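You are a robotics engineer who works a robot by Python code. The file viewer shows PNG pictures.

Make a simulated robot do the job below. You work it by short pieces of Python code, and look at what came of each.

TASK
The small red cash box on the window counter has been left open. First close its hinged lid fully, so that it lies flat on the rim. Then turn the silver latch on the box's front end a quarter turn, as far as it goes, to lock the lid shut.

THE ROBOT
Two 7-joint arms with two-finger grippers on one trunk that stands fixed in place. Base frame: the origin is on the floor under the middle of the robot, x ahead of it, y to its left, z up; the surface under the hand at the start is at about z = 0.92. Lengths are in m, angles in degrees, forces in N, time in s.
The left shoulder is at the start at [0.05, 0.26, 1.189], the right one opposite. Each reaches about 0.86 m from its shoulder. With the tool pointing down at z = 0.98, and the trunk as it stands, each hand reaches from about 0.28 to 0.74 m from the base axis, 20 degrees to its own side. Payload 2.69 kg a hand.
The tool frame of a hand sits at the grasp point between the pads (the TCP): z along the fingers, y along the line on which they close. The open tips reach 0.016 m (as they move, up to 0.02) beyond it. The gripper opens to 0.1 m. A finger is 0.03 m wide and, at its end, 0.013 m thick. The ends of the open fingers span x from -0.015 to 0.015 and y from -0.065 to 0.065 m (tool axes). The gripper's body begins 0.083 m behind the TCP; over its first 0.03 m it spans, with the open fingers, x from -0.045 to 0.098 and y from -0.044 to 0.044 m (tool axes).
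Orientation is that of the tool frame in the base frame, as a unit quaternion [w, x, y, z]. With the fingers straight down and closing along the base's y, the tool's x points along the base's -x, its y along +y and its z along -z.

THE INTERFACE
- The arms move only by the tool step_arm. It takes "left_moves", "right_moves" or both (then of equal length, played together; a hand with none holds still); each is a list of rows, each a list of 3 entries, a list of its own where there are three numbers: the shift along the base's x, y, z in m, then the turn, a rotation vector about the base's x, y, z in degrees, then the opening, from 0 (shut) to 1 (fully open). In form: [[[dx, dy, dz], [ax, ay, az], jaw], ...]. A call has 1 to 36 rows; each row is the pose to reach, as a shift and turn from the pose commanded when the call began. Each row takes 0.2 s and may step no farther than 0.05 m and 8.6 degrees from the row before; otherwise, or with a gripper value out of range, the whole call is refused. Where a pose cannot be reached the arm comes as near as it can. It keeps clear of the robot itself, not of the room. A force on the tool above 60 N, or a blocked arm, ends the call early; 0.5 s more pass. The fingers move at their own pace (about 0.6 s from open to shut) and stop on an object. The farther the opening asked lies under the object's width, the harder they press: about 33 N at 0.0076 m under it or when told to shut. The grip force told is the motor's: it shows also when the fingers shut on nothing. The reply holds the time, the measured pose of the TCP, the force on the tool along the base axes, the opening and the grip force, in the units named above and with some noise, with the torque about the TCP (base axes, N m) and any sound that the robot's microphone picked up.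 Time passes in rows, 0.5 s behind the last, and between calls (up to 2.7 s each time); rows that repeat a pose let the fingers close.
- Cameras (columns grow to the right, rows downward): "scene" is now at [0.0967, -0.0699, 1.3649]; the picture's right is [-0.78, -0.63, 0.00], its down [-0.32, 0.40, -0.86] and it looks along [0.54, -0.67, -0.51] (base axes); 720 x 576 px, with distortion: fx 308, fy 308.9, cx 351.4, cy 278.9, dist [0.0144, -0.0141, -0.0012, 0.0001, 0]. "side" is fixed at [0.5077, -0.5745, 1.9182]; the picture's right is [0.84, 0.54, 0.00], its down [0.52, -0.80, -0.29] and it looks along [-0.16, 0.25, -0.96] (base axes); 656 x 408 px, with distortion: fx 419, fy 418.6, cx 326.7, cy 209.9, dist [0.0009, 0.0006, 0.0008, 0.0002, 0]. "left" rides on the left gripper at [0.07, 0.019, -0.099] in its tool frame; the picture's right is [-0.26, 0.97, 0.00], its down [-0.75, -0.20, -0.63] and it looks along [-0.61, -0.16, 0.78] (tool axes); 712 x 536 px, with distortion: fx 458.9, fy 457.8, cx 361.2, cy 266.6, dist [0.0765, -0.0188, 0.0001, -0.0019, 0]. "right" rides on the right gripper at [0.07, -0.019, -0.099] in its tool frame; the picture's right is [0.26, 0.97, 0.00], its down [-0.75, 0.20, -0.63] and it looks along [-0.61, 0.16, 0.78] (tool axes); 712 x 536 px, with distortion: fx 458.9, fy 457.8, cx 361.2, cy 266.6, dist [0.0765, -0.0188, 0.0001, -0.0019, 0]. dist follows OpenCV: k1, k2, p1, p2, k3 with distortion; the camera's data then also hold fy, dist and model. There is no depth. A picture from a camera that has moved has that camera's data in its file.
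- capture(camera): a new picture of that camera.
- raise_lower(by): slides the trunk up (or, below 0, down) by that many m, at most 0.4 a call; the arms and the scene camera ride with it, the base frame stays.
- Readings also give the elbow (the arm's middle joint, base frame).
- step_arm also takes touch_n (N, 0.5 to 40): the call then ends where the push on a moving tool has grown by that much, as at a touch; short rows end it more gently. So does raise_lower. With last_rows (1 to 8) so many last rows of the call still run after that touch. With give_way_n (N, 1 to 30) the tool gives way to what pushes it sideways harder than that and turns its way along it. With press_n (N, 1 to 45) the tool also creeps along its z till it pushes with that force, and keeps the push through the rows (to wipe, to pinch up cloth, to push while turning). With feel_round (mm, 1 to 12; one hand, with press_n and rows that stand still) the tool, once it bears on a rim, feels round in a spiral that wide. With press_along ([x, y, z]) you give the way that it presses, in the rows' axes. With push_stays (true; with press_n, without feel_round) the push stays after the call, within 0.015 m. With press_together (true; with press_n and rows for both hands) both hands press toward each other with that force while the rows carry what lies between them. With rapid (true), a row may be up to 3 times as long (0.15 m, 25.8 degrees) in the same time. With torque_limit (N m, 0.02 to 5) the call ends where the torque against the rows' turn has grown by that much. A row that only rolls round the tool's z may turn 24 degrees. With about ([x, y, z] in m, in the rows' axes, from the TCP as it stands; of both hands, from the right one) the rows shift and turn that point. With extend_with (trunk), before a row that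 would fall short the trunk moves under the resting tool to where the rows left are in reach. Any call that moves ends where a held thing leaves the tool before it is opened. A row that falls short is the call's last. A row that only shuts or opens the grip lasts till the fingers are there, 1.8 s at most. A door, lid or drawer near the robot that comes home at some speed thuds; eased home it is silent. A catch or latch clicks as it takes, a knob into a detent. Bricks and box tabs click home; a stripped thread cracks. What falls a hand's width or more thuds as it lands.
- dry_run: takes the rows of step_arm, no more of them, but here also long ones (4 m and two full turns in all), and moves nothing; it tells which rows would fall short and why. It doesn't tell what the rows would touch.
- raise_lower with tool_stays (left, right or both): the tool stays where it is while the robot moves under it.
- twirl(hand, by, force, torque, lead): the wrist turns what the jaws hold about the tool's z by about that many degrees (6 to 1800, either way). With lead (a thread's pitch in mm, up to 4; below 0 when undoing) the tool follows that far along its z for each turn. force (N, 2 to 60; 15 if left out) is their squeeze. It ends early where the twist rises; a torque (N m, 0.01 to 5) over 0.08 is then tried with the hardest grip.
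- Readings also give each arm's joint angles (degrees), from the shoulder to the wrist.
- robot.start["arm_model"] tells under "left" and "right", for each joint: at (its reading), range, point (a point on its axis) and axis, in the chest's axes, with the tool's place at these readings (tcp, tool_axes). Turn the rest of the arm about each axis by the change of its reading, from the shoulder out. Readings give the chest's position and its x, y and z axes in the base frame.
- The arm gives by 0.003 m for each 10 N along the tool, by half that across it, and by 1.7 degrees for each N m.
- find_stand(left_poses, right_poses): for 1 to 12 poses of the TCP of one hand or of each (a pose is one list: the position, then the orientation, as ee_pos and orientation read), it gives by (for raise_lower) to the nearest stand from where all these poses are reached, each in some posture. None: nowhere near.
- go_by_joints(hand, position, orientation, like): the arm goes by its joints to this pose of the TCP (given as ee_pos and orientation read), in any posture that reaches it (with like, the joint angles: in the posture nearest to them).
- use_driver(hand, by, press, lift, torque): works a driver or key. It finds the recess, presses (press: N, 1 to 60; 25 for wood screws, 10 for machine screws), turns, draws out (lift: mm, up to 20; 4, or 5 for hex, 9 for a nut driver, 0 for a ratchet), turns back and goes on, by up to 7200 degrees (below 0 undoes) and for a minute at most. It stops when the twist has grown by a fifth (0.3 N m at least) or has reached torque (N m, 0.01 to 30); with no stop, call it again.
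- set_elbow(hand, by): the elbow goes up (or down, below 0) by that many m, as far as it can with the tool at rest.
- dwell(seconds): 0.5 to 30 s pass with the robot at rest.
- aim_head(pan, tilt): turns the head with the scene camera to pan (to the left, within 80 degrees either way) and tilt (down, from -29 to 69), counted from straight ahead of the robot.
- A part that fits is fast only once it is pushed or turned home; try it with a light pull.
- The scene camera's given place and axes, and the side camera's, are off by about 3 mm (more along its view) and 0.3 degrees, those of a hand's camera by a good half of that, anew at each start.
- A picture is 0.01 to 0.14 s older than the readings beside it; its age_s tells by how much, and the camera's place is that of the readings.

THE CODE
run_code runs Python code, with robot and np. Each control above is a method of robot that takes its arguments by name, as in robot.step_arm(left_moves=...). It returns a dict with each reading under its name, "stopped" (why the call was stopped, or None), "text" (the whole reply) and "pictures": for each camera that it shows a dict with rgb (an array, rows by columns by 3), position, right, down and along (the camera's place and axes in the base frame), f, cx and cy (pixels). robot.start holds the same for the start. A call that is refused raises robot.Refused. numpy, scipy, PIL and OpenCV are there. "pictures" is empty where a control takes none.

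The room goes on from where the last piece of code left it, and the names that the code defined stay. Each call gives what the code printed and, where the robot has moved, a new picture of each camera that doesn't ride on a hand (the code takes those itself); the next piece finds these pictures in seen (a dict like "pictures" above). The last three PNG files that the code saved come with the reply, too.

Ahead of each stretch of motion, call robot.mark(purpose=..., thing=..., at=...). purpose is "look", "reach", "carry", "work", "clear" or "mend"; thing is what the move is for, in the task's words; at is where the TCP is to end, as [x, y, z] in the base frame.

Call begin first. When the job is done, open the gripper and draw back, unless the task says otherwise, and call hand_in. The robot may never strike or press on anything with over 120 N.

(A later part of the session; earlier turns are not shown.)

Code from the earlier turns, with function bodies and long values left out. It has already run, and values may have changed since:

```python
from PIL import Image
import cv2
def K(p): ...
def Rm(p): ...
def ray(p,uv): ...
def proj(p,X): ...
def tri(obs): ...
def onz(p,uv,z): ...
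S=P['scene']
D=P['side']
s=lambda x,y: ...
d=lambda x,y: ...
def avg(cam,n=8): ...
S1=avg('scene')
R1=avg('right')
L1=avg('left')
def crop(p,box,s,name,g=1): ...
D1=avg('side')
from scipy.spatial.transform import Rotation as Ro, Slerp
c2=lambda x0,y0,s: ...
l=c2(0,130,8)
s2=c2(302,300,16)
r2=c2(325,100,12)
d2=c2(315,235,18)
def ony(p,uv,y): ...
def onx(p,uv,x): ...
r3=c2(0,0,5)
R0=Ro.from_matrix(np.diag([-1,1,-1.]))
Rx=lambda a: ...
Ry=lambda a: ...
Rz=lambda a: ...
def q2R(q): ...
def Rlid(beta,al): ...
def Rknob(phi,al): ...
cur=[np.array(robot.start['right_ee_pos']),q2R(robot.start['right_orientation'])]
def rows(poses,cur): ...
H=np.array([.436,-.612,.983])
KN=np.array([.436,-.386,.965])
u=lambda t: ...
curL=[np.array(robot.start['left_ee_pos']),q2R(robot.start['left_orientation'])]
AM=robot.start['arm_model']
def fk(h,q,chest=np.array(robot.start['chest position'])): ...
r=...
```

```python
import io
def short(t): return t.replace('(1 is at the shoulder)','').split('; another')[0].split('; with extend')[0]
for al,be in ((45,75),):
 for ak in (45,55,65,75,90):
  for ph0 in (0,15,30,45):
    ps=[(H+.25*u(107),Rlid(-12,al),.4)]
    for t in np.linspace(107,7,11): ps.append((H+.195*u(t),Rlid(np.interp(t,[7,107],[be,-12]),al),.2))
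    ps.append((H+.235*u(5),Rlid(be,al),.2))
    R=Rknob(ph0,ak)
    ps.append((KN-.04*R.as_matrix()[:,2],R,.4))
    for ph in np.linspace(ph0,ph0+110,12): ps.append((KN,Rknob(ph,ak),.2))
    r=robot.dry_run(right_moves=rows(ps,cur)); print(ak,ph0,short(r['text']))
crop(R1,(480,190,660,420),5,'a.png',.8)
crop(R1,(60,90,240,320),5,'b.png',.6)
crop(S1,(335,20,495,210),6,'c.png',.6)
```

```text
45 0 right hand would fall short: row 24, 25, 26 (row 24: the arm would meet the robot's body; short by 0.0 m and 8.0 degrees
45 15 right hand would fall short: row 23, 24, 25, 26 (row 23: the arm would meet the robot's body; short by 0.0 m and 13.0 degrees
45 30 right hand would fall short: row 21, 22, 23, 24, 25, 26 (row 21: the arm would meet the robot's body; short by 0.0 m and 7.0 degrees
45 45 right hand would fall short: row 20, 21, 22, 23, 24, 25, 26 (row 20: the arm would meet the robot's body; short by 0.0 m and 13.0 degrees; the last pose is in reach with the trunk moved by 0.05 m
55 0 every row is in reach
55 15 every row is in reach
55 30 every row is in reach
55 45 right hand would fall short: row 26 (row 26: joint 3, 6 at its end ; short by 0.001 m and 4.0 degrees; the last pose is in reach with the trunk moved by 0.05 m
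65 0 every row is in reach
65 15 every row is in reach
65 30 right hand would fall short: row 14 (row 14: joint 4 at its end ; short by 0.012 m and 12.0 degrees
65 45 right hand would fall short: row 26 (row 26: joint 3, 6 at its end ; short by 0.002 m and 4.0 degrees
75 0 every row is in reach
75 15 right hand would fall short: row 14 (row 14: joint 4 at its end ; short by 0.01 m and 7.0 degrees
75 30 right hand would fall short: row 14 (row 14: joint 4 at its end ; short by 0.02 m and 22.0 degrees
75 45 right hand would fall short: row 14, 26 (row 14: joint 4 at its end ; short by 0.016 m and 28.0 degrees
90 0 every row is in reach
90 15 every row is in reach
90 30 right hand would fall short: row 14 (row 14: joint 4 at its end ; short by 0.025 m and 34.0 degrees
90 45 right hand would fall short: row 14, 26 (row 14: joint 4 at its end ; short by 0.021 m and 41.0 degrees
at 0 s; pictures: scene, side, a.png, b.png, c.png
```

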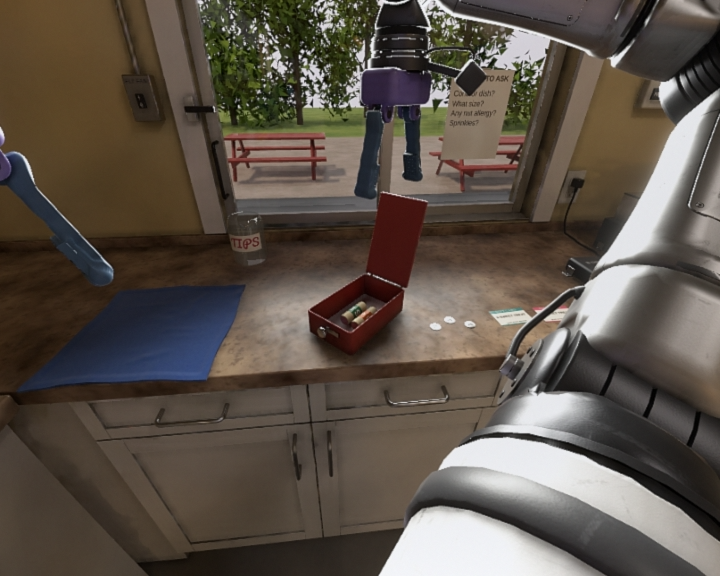

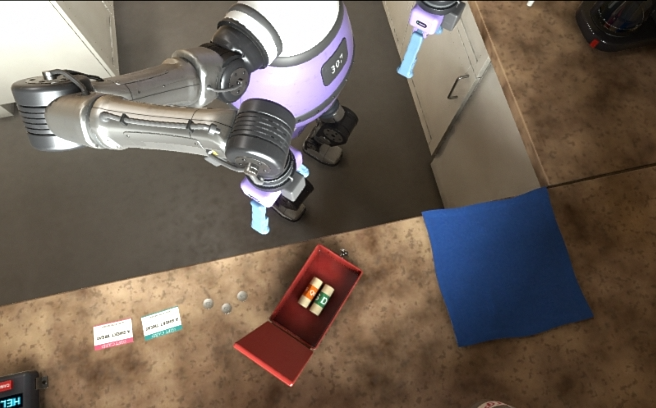

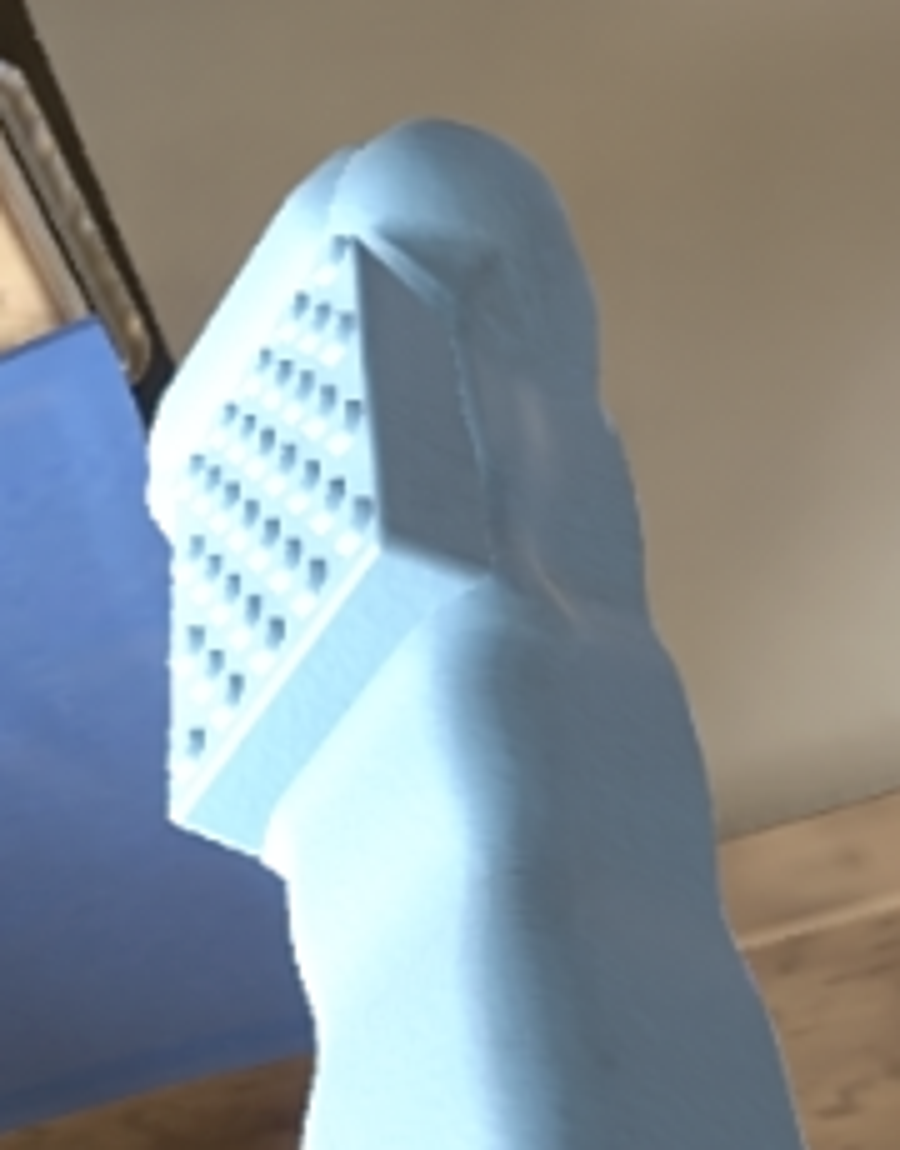

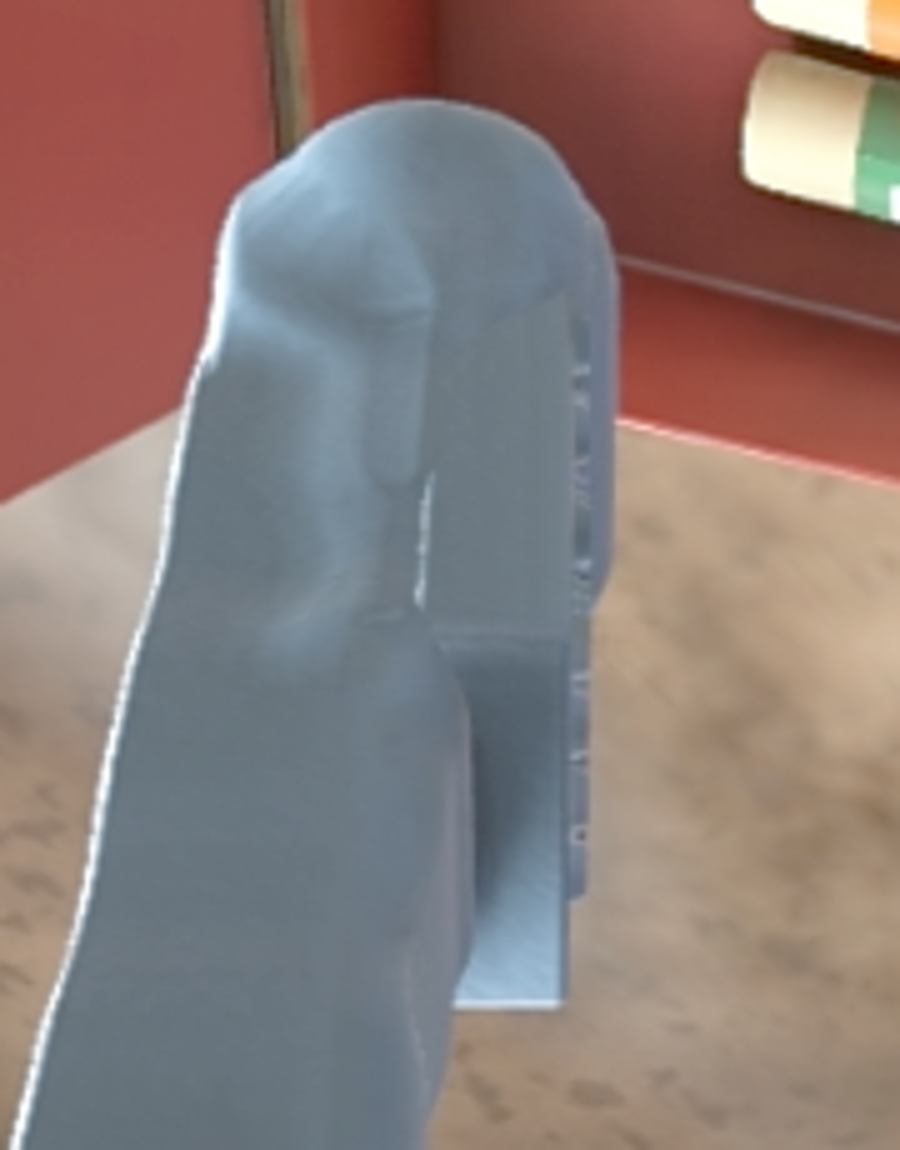

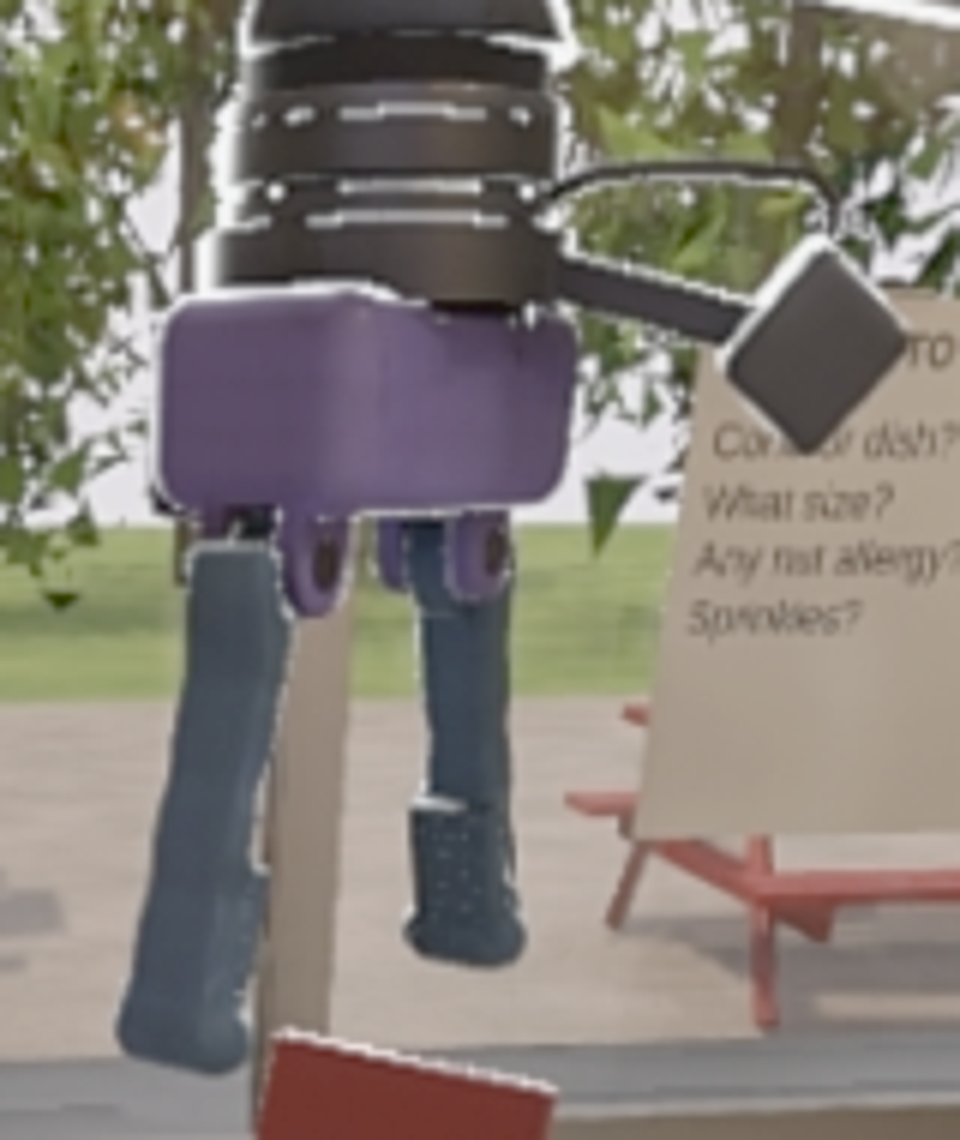

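```python
nrm=lambda t:np.array([0,-np.sin(np.radians(t)),np.cos(np.radians(t))])
H=np.array([.4365,-.6095,.9835])
def lidsegs(t,th=.008,a=-.004,L=.198,w=.06):
    C=[[H+[sx*w,0,0]+r*u(t)+n*nrm(t) for sx,r in ((-1,.002),(1,.002),(1,L),(-1,L))] for n in (a,a+th)]
    return [(c[i],c[(i+1)%4]) for c in C for i in range(4)]
def boxsegs():
    C=[[np.array([x,y,z]) for x,y in ((.3765,-.6095),(.4965,-.6095),(.4965,-.411),(.3765,-.411))] for z in (.92,.9795)]
    return [(c[i],c[(i+1)%4]) for c in C for i in range(4)]
def over(p,box,sc,name,segs,g=.7):
    im=Image.fromarray((255*(p['rgb']/255.)**g).astype(np.uint8)).crop(box)
    im=np.array(im.resize((im.width*sc,im.height*sc),Image.BICUBIC))
    for a,b in segs:
        q=(proj(p,np.linspace(a,b,8))+.5-box[:2])*sc-.5
        cv2.polylines(im,[np.round(q).astype(np.int32)],False,(0,255,0),1,cv2.LINE_AA)
    Image.fromarray(im).save(name)
sg=lidsegs(107.5)+boxsegs()
over(S1,(290,180,450,370),6,'a.png',sg);over(D1,(220,230,380,400),6,'b.png',sg);over(R1,(0,0,400,260),3,'c.png',sg)
```

```text
at 0 s; pictures: a.png, b.png, c.png
```

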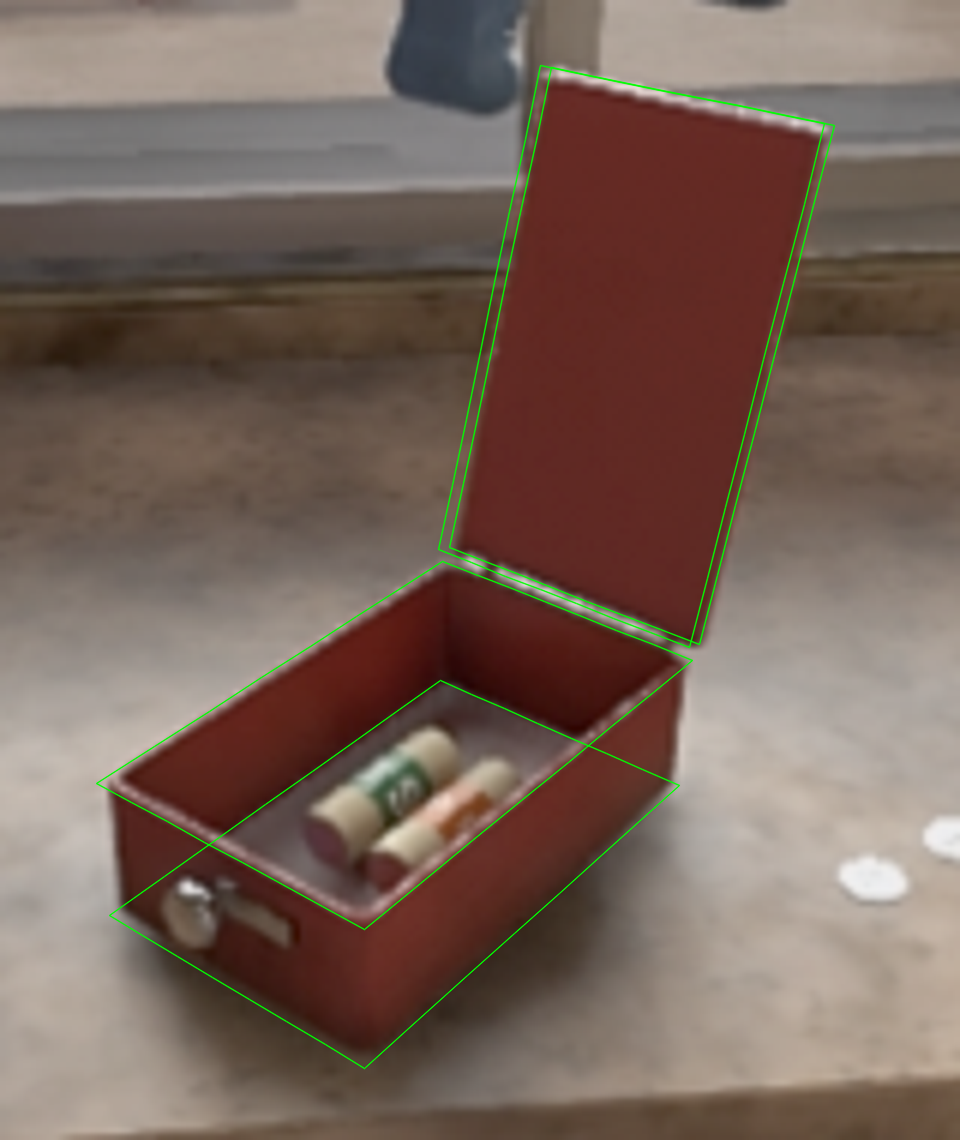

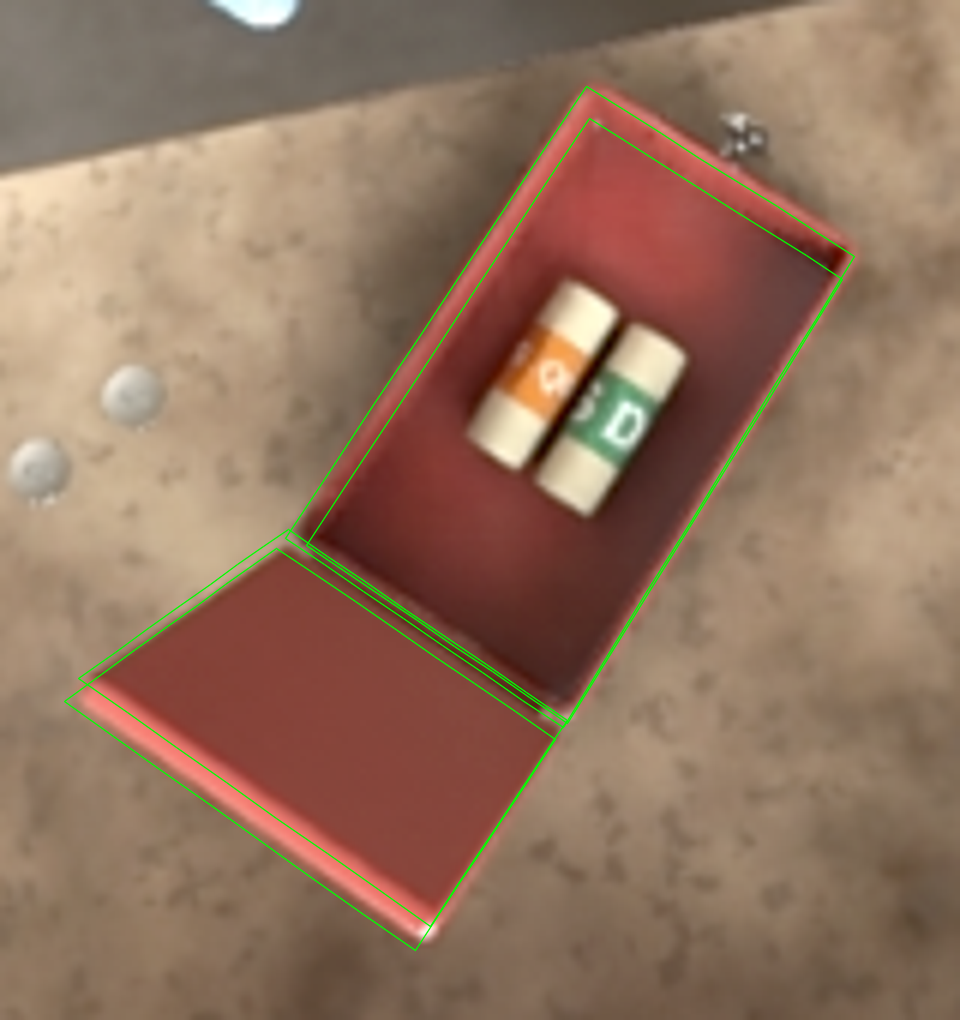

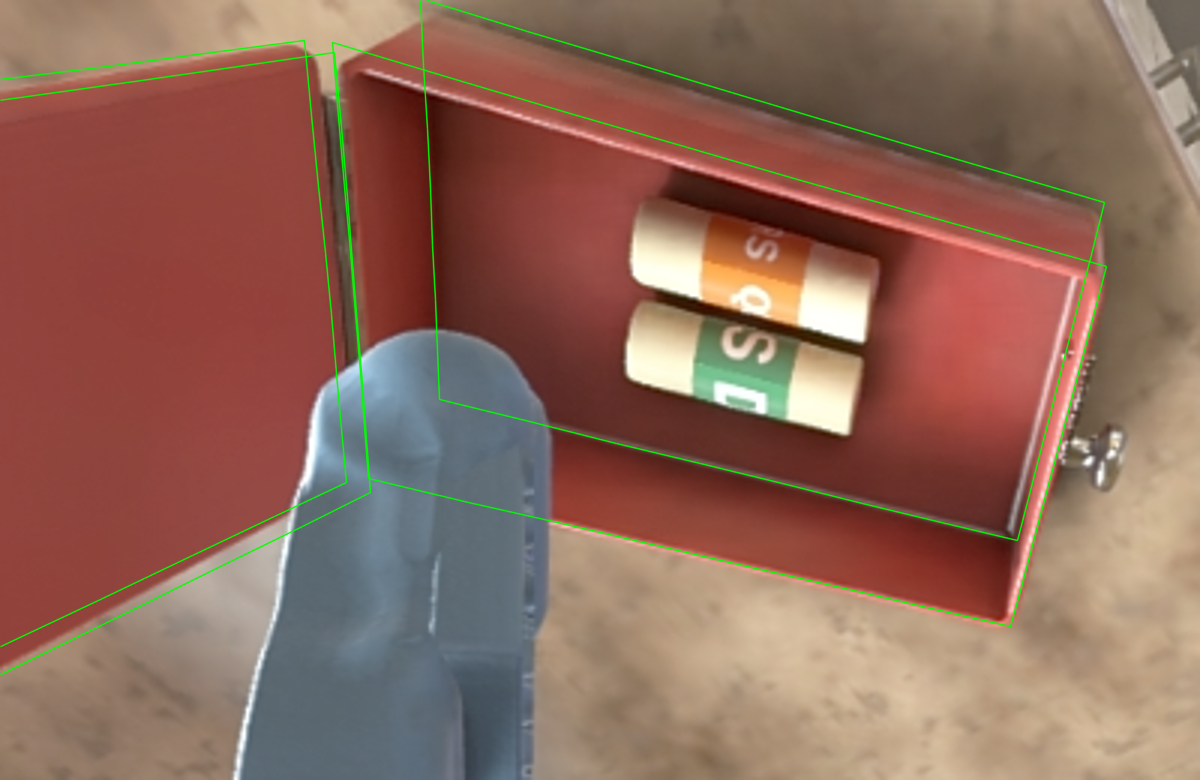

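```python
def show(r):
    print('stopped:',r['stopped'])
    print('\n'.join(x for x in r['text'].split('\n') if not x.startswith(('left','chest axes','head'))))
def go(ps,**kw):
    global cur,last
    r=robot.step_arm(right_moves=rows(ps,cur),**kw); last=r
    if r['stopped']: cur=[np.array(r['right_ee_pos']),q2R(r['right_orientation'])]
    else: cur=[np.array(ps[-1][0]),ps[-1][1]]
    show(r); return r
ease=lambda n:(lambda t:.35*t+.65*(3*t*t-2*t**3))(np.linspace(0,1,n+1)[1:])
def bez(Pc,t):
    Pc=[np.array(p,float) for p in Pc]
    while len(Pc)>1: Pc=[a+(b-a)*t for a,b in zip(Pc,Pc[1:])]
    return Pc[0]
def curve(Pc,Ra,Rb,ja,jb,n):
    sl=Slerp([0,1],Ro.concatenate([Ra,Rb]))
    return [(bez(Pc,t),sl(min(t,1)),ja+(jb-ja)*t) for t in ease(n)]
AL=45
pre=H+.245*u(107)
ps=curve([cur[0],H+.29*u(104),pre],cur[1],Rlid(-16,AL),1,.35,11)
full=list(ps)
for t in np.linspace(107,7,9): full.append((H+.195*u(t),Rlid(np.interp(t,[7,107],[76,-16]),AL),.2))
full.append((H+.235*u(4),Rlid(76,48),.2))
full.append((KN+[-.025,.02,.012],Rknob(15,72),.4))
for ph in np.linspace(15,120,8): full.append((KN,Rknob(ph,72),.2))
t=robot.dry_run(right_moves=rows(full,cur))['text'];print(t)
if 'every row' in t:
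    robot.mark(purpose='reach',thing="cash box's hinged lid",at=(H+.195*u(107)).tolist())
    r=go(ps)
    R2=avg('right',3)
    over(R2,(0,0,712,536),2,'a.png',lidsegs(107,L=.197)+boxsegs())
```

```text
every row is in reach
stopped: None
time: 2.7
right_ee_pos: [0.4372, -0.6812, 1.2178]
right_orientation: [0.379, 0.056, 0.915, 0.129]
right_ft_force: [0.4, -0.6, -0.9]
right_torque: [0.02, 0.01, 0.02]
right_gripper_width: 0.0349
right_finger_force: 0.0
right_joint angles: [28.0, 78.9, 23.0, 72.5, 88.9, -95.2, -9.2]
right_elbow: [0.0953, -0.5839, 1.148]
right joints allow a turn about the tool's z of: [180.0, -160.0]
trunk travel left (down, up): [-0.247, 0.076]
chest position: [-0.0001, 0.0003, 1.1878]
at 3 s; pictures: scene, side, a.png
```

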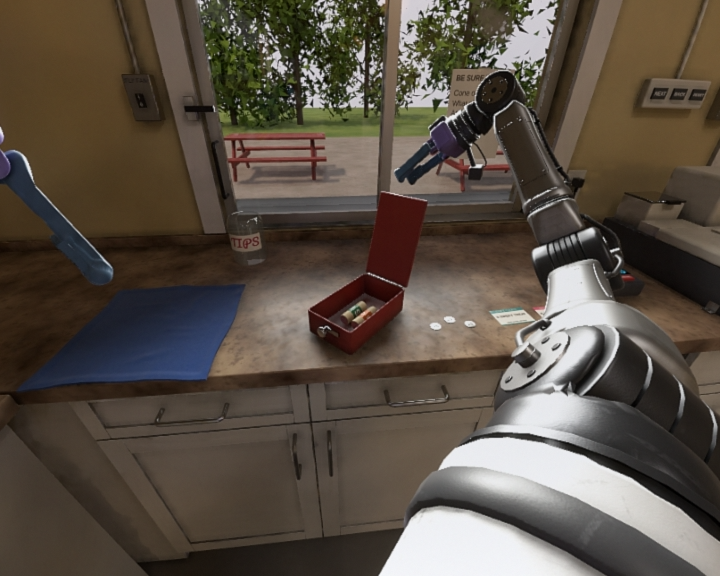

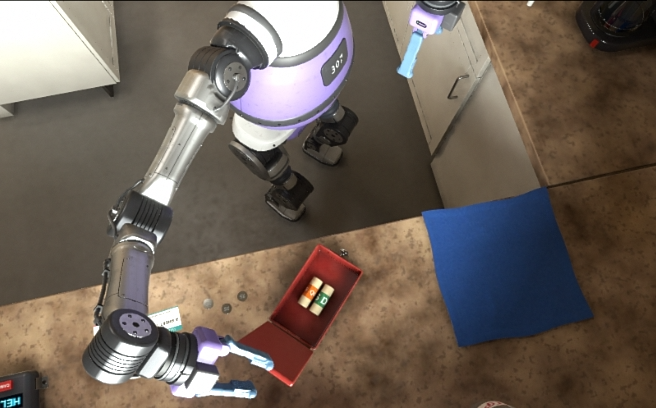

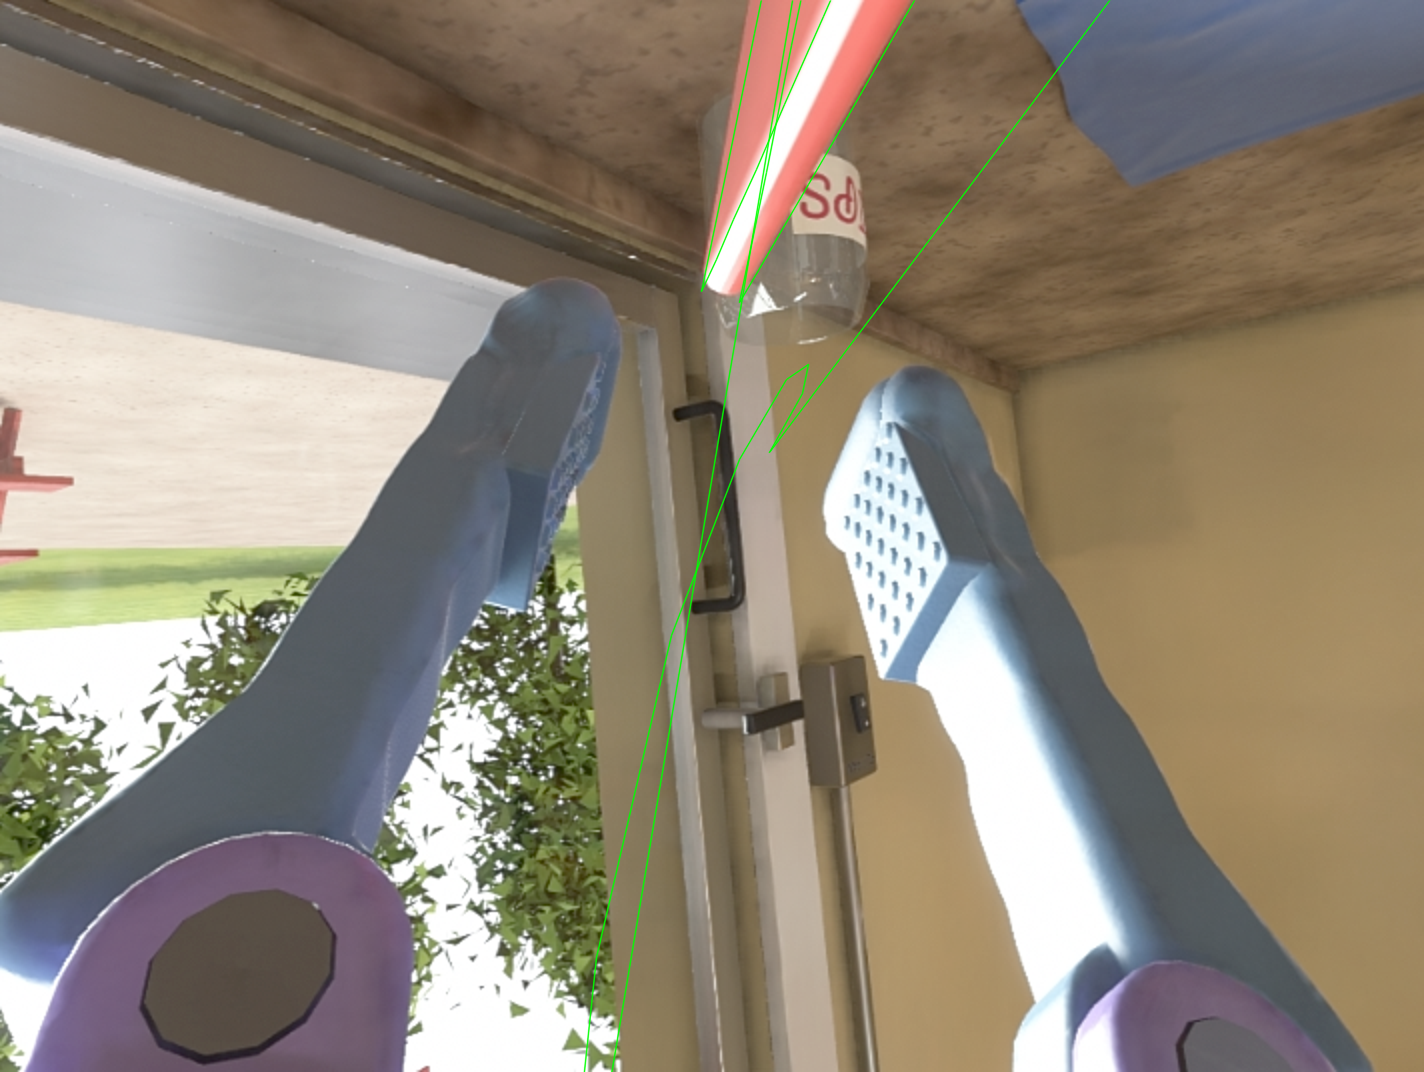

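```python
ps=curve([cur[0],H+.194*u(107)],cur[1],cur[1],.35,.16,5)
r=go(ps)
R3=avg('right',1); crop(R3,(0,0,712,536),1,'a.png',.8)
if not r['stopped'] and np.linalg.norm(r['right_ft_force'])<3:
    be=lambda t:np.interp(t,[7,107],[78,-16])
    ps=[(H+.194*u(t),Rlid(be(t),AL),.16) for t in 107+(11-107)*ease(24)]
    t=robot.dry_run(right_moves=rows(ps+[(H+.2*u(6),Rlid(76,AL),.2),(H+.235*u(4),Rlid(76,48),.2)],cur))['text'];print(t)
    if 'every row' in t:
        robot.mark(purpose='work',thing="cash box's hinged lid",at=ps[-1][0].tolist())
        r=go(ps)
        R4=avg('right',3); crop(R4,(0,0,712,536),2,'b.png',.7)
        L4=avg('left',3); crop(L4,(0,100,120,300),5,'c.png',.7)
```

```text
stopped: None
time: 4.1
right_ee_pos: [0.4366, -0.6664, 1.168]
right_orientation: [0.382, 0.057, 0.913, 0.129]
right_ft_force: [-0.2, 1.0, -0.3]
right_torque: [0.01, -0.01, 0.04]
right_gripper_width: 0.0162
right_finger_force: 0.0
right_joint angles: [18.9, 68.0, 36.9, 81.0, 80.0, -98.0, -8.7]
right_elbow: [0.1, -0.5704, 1.0901]
right joints allow a turn about the tool's z of: [180.0, -160.0]
trunk travel left (down, up): [-0.247, 0.076]
chest position: [-0.0001, 0.0004, 1.1879]
every row is in reach
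stopped: None
time: 9.4
right_ee_pos: [0.4352, -0.4196, 1.0209]
right_orientation: [0.306, -0.231, 0.736, -0.558]
right_ft_force: [0.0, 0.5, -0.9]
right_torque: [-0.02, 0.04, 0.0]
right_gripper_width: 0.0162
right_finger_force: 0.5
right_joint angles: [18.5, 62.6, -41.6, 137.3, -22.4, -104.5, 8.0]
right_elbow: [0.1141, -0.5479, 1.0386]
right joints allow a turn about the tool's z of: [220.0, -200.0]
trunk travel left (down, up): [-0.247, 0.076]
chest position: [-0.0008, 0.0008, 1.1887]
at 9 s; pictures: scene, side, a.png, b.png, c.png
```

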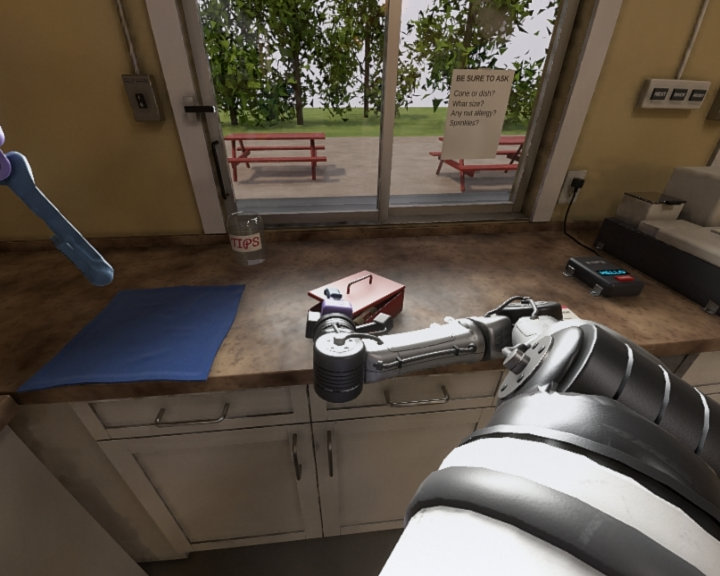

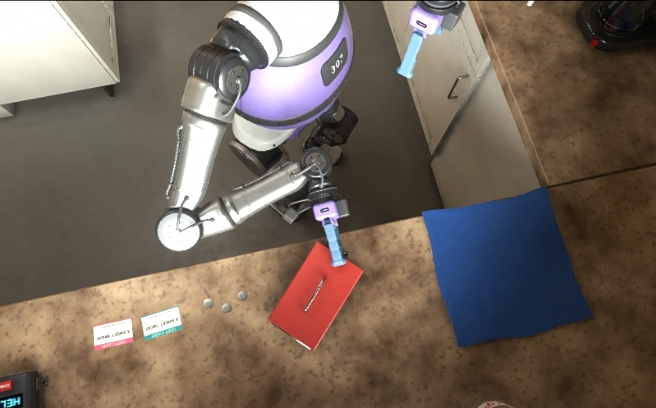

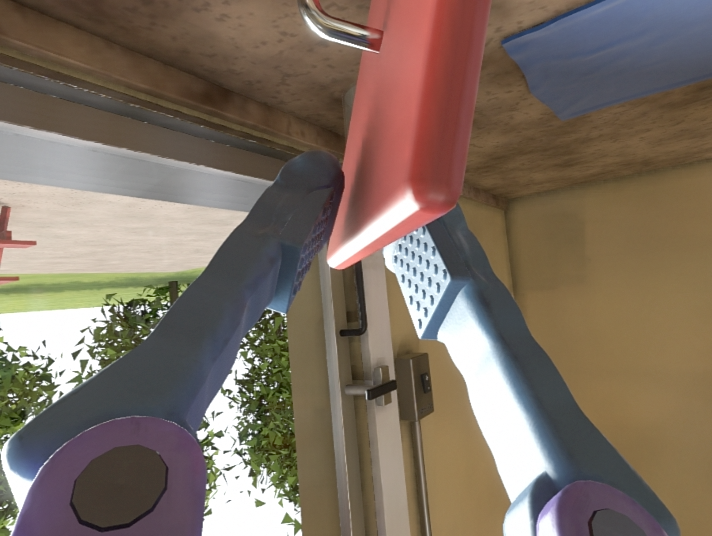

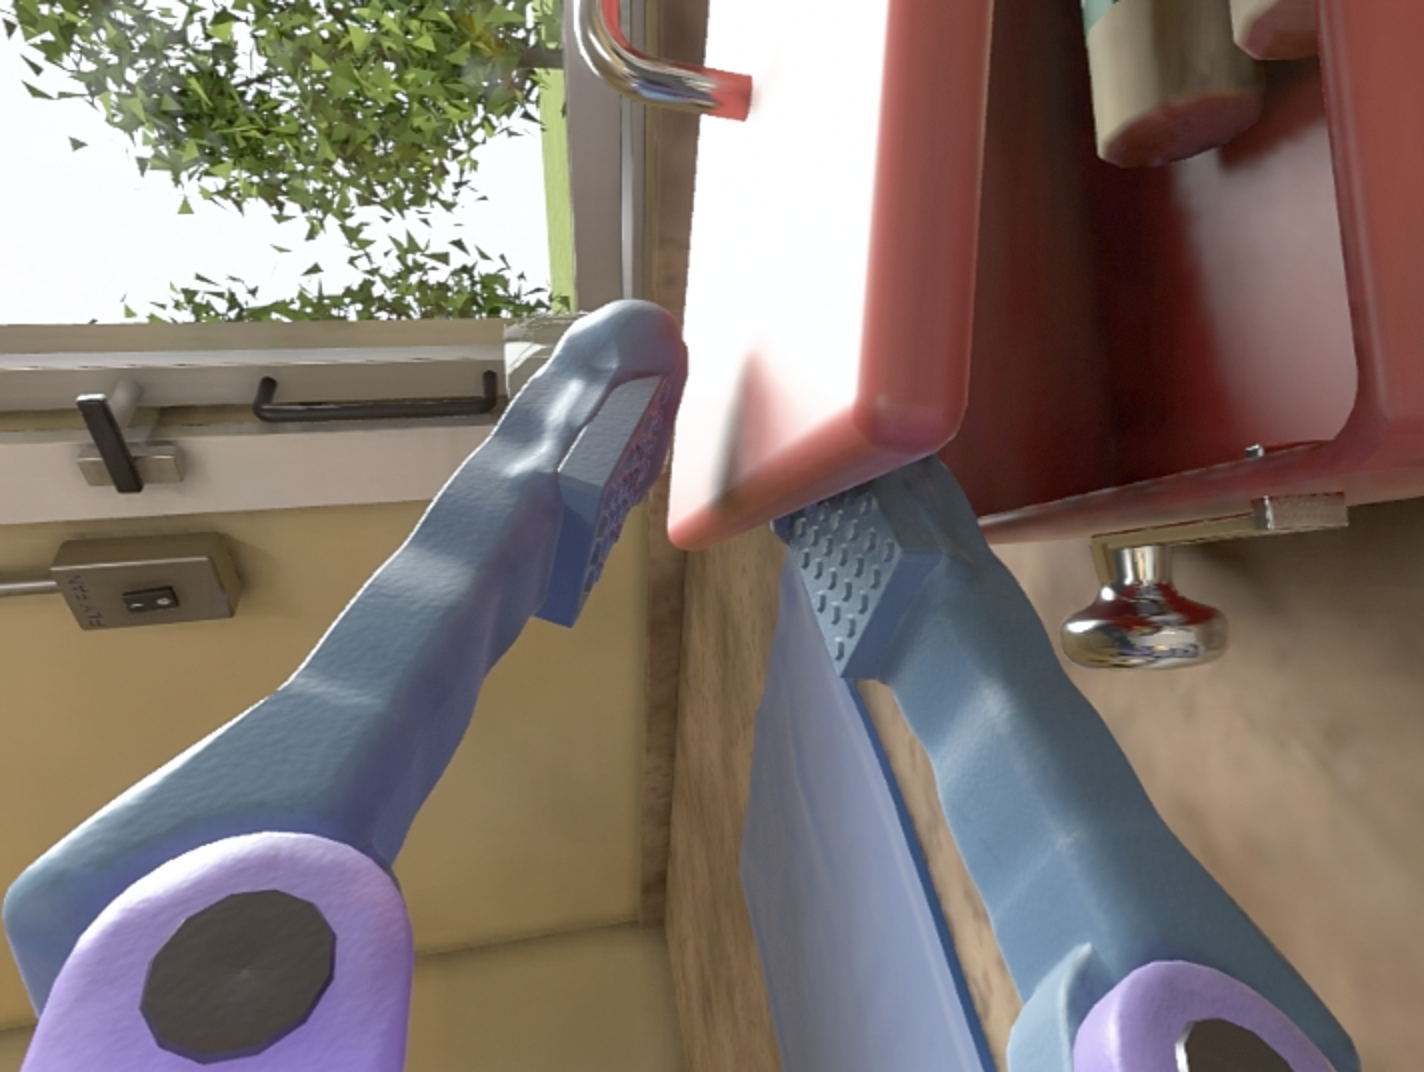

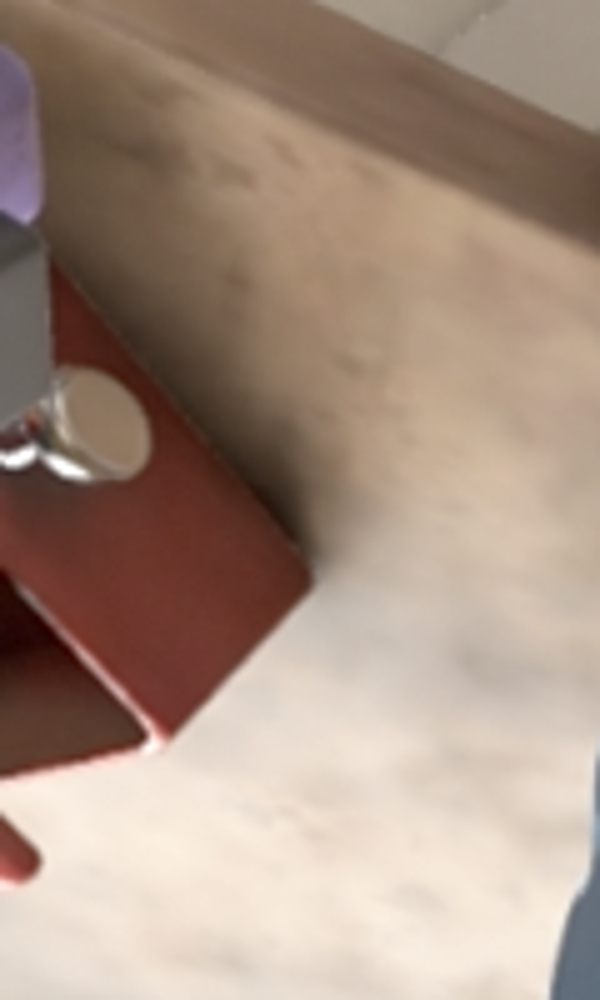

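```python
from scipy.optimize import least_squares
h=c2(0,0,2)
for n,uv in dict(ktop=(1061,640),kbot=(1228,633),face=(1146,669),neck=(1142,585),stem=(1142,548),armhub=(1140,540)).items(): print(n,onx(R4,h(*uv),.4368))
print('rim side',onx(R4,h(1335,200),.381), 'rim front',onx(R4,h(1200,468),.42))
print('hook',tri([(R4,h(1255,452)),(R1,r2(350,220))]))
print('armend',tri([(R4,h(1306,528)),(R1,r2(480,215)),(S1,s2(578,570))]))
print('knob c',tri([(R4,h(1144.5,636.5)),(R1,r2(538,632))]))
print('knob c',tri([(R4,h(1144.5,636.5)),(L1,l(142,438))]))
print('knob c',tri([(R4,h(1144.5,636.5)),(S1,s2(315,512))]))
print('knob c',tri([(R4,h(1144.5,636.5)),(D1,d2(530,305))]))
def circ(c,r,n=24): 
    P_=[c+r*np.array([np.cos(a),0,np.sin(a)]) for a in np.linspace(0,2*np.pi,n+1)]
    return list(zip(P_,P_[1:]))
KC=np.array([.4365,-.3925,.9645])
fr=[(np.array([.378,-.411,.9795]),np.array([.495,-.411,.9795])),(np.array([.378,-.411,.9795]),np.array([.378,-.46,.9795]))]
over(R4,(420,150,712,380),4,'a.png',circ(KC,.011)+fr)
over(L1,(0,130,80,270),6,'b.png',circ(KC,.011)+fr)
over(R1,(325,100,395,190),10,'c.png',circ(KC,.011)+fr)
```

```text
ktop [ 0.4368 -0.3953  0.9755]
kbot [ 0.4368 -0.3941  0.9501]
face [ 0.4368 -0.3902  0.9634]
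neck [ 0.4368 -0.4019  0.9624]
stem [ 0.4368 -0.4071  0.9617]
armhub [ 0.4368 -0.4083  0.9618]
rim side [ 0.381  -0.4325  0.9809] rim front [ 0.42   -0.4161  0.9644]
hook (array([ 0.4081, -0.416 ,  0.967 ]), [array([-0.2,  0.8]), array([-0.2, -0.1])])
armend (array([ 0.4055, -0.407 ,  0.9647]), [array([-0.8,  1.7]), array([-0.5, -1. ]), array([-0.3, -0.1])])
knob c (array([ 0.4381, -0.3938,  0.9622]), [array([-0.,  3.]), array([-0.9, -0.3])])
knob c (array([ 0.4354, -0.3936,  0.9618]), [array([7.9, 3.9]), array([-1.1,  2. ])])
knob c (array([ 0.4372, -0.395 ,  0.9635]), [array([-2.6, -0.7]), array([0.1, 0.3])])
knob c (array([ 0.4362, -0.3924,  0.9639]), [array([-0.6,  8.8]), array([-0.6,  0.9])])
at 9 s; pictures: a.png, b.png, c.png
```

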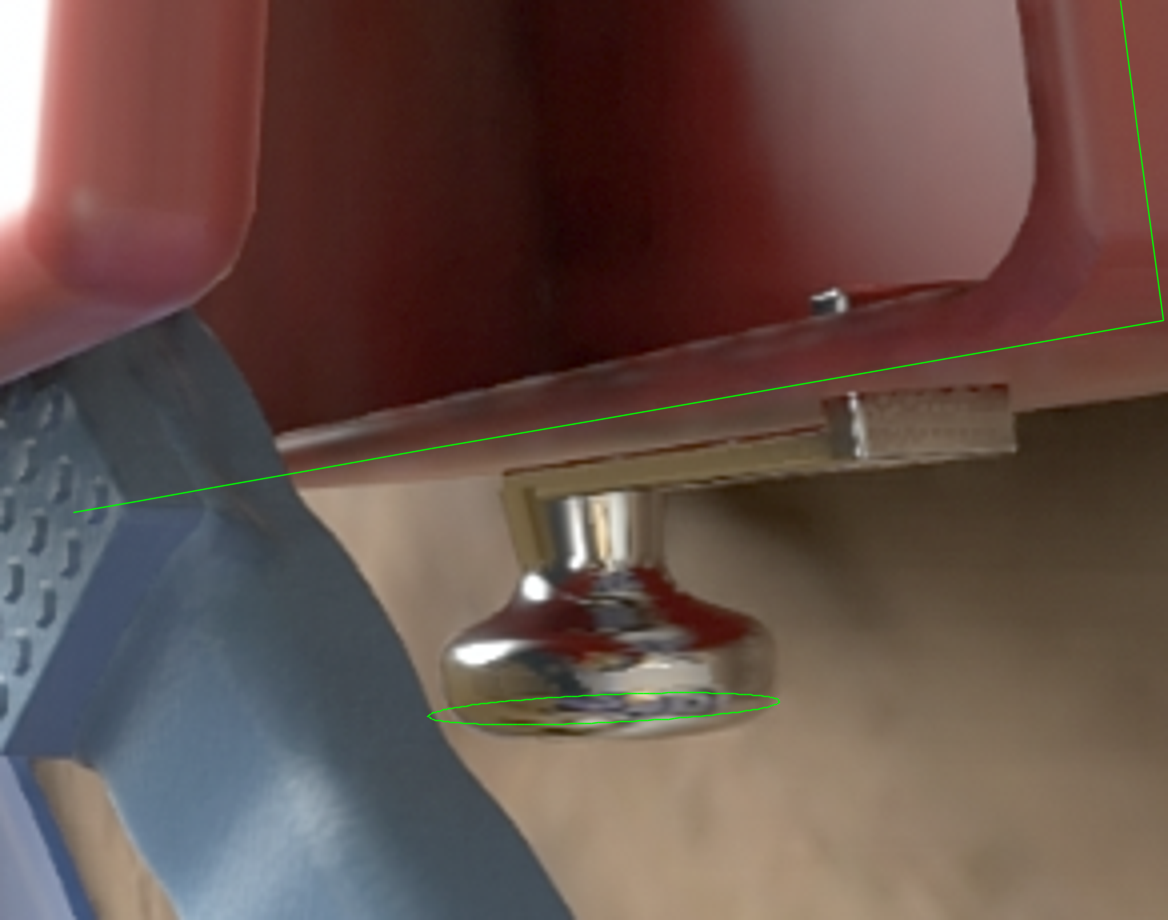

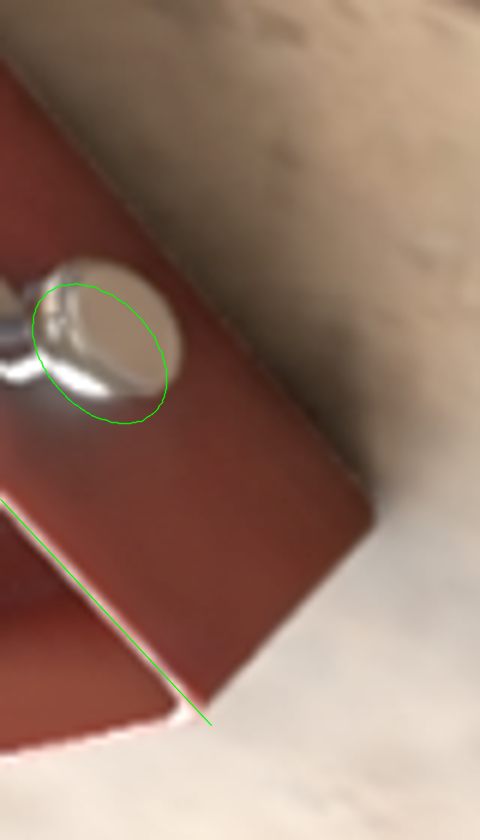

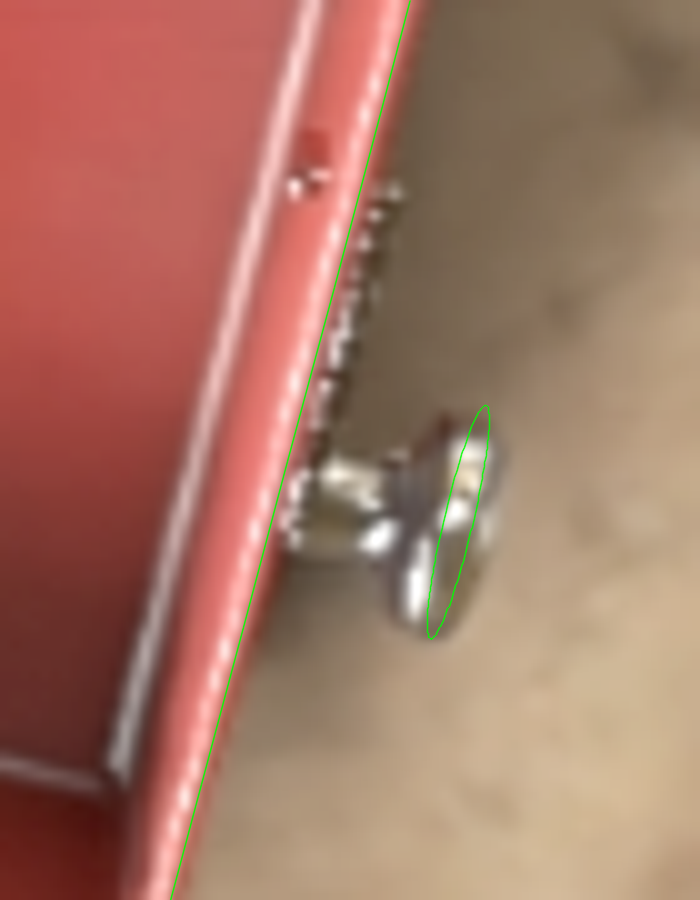

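```python
KN=np.array([.437,-.3885,.9635]); AK=74; PH0=15
Rl=cur[1]
pl=[(.435,-.417,1.016),(.431,-.414,1.011),(.425,-.410,1.0085),(.418,-.406,1.0075),(.411,-.402,1.007),(.405,-.398,1.006),(.401,-.395,1.004),(.399,-.392,1.001),(.398,-.388,.999),(.397,-.382,.998)]
ps=[(np.array(p),Rl,.16) for p in pl]
Rk=Rknob(PH0,AK); pre=KN-.042*Rk.as_matrix()[:,2]; print(pre)
ps2=curve([ps[-1][0],np.array([.395,-.372,.994]),pre],Rl,Rk,.16,.33,7)
full=ps+ps2+[(KN,Rknob(ph,AK),.2) for ph in np.linspace(PH0,PH0+105,10)]
t=robot.dry_run(right_moves=rows(full,cur))['text'];print(t)
if 'every row' in t:
    robot.mark(purpose='work',thing="cash box's hinged lid",at=ps[-1][0].tolist())
    r=go(ps)
    R5=avg('right',2); crop(R5,(0,0,712,536),1,'a.png',.7)
    if not r['stopped'] and np.linalg.norm(r['right_ft_force'])<3:
        robot.mark(purpose='reach',thing="silver latch",at=KN.tolist())
        r=go(ps2)
        R6=avg('right',3); crop(R6,(0,0,712,536),2,'b.png',.7)
        L6=avg('left',3); crop(L6,(0,100,120,300),5,'c.png',.7)
```

```text
[ 0.398  -0.3769  0.9739]
right hand would fall short: row 14, 15, 16, 17 (row 14: joint 4 at its end (1 is at the shoulder); short by 0.004 m and 8.0 degrees; another posture of the arm reaches the last pose; with extend_with the robot looks for a place from which the rows are in reach)
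at 9 s; pictures: scene, side
```

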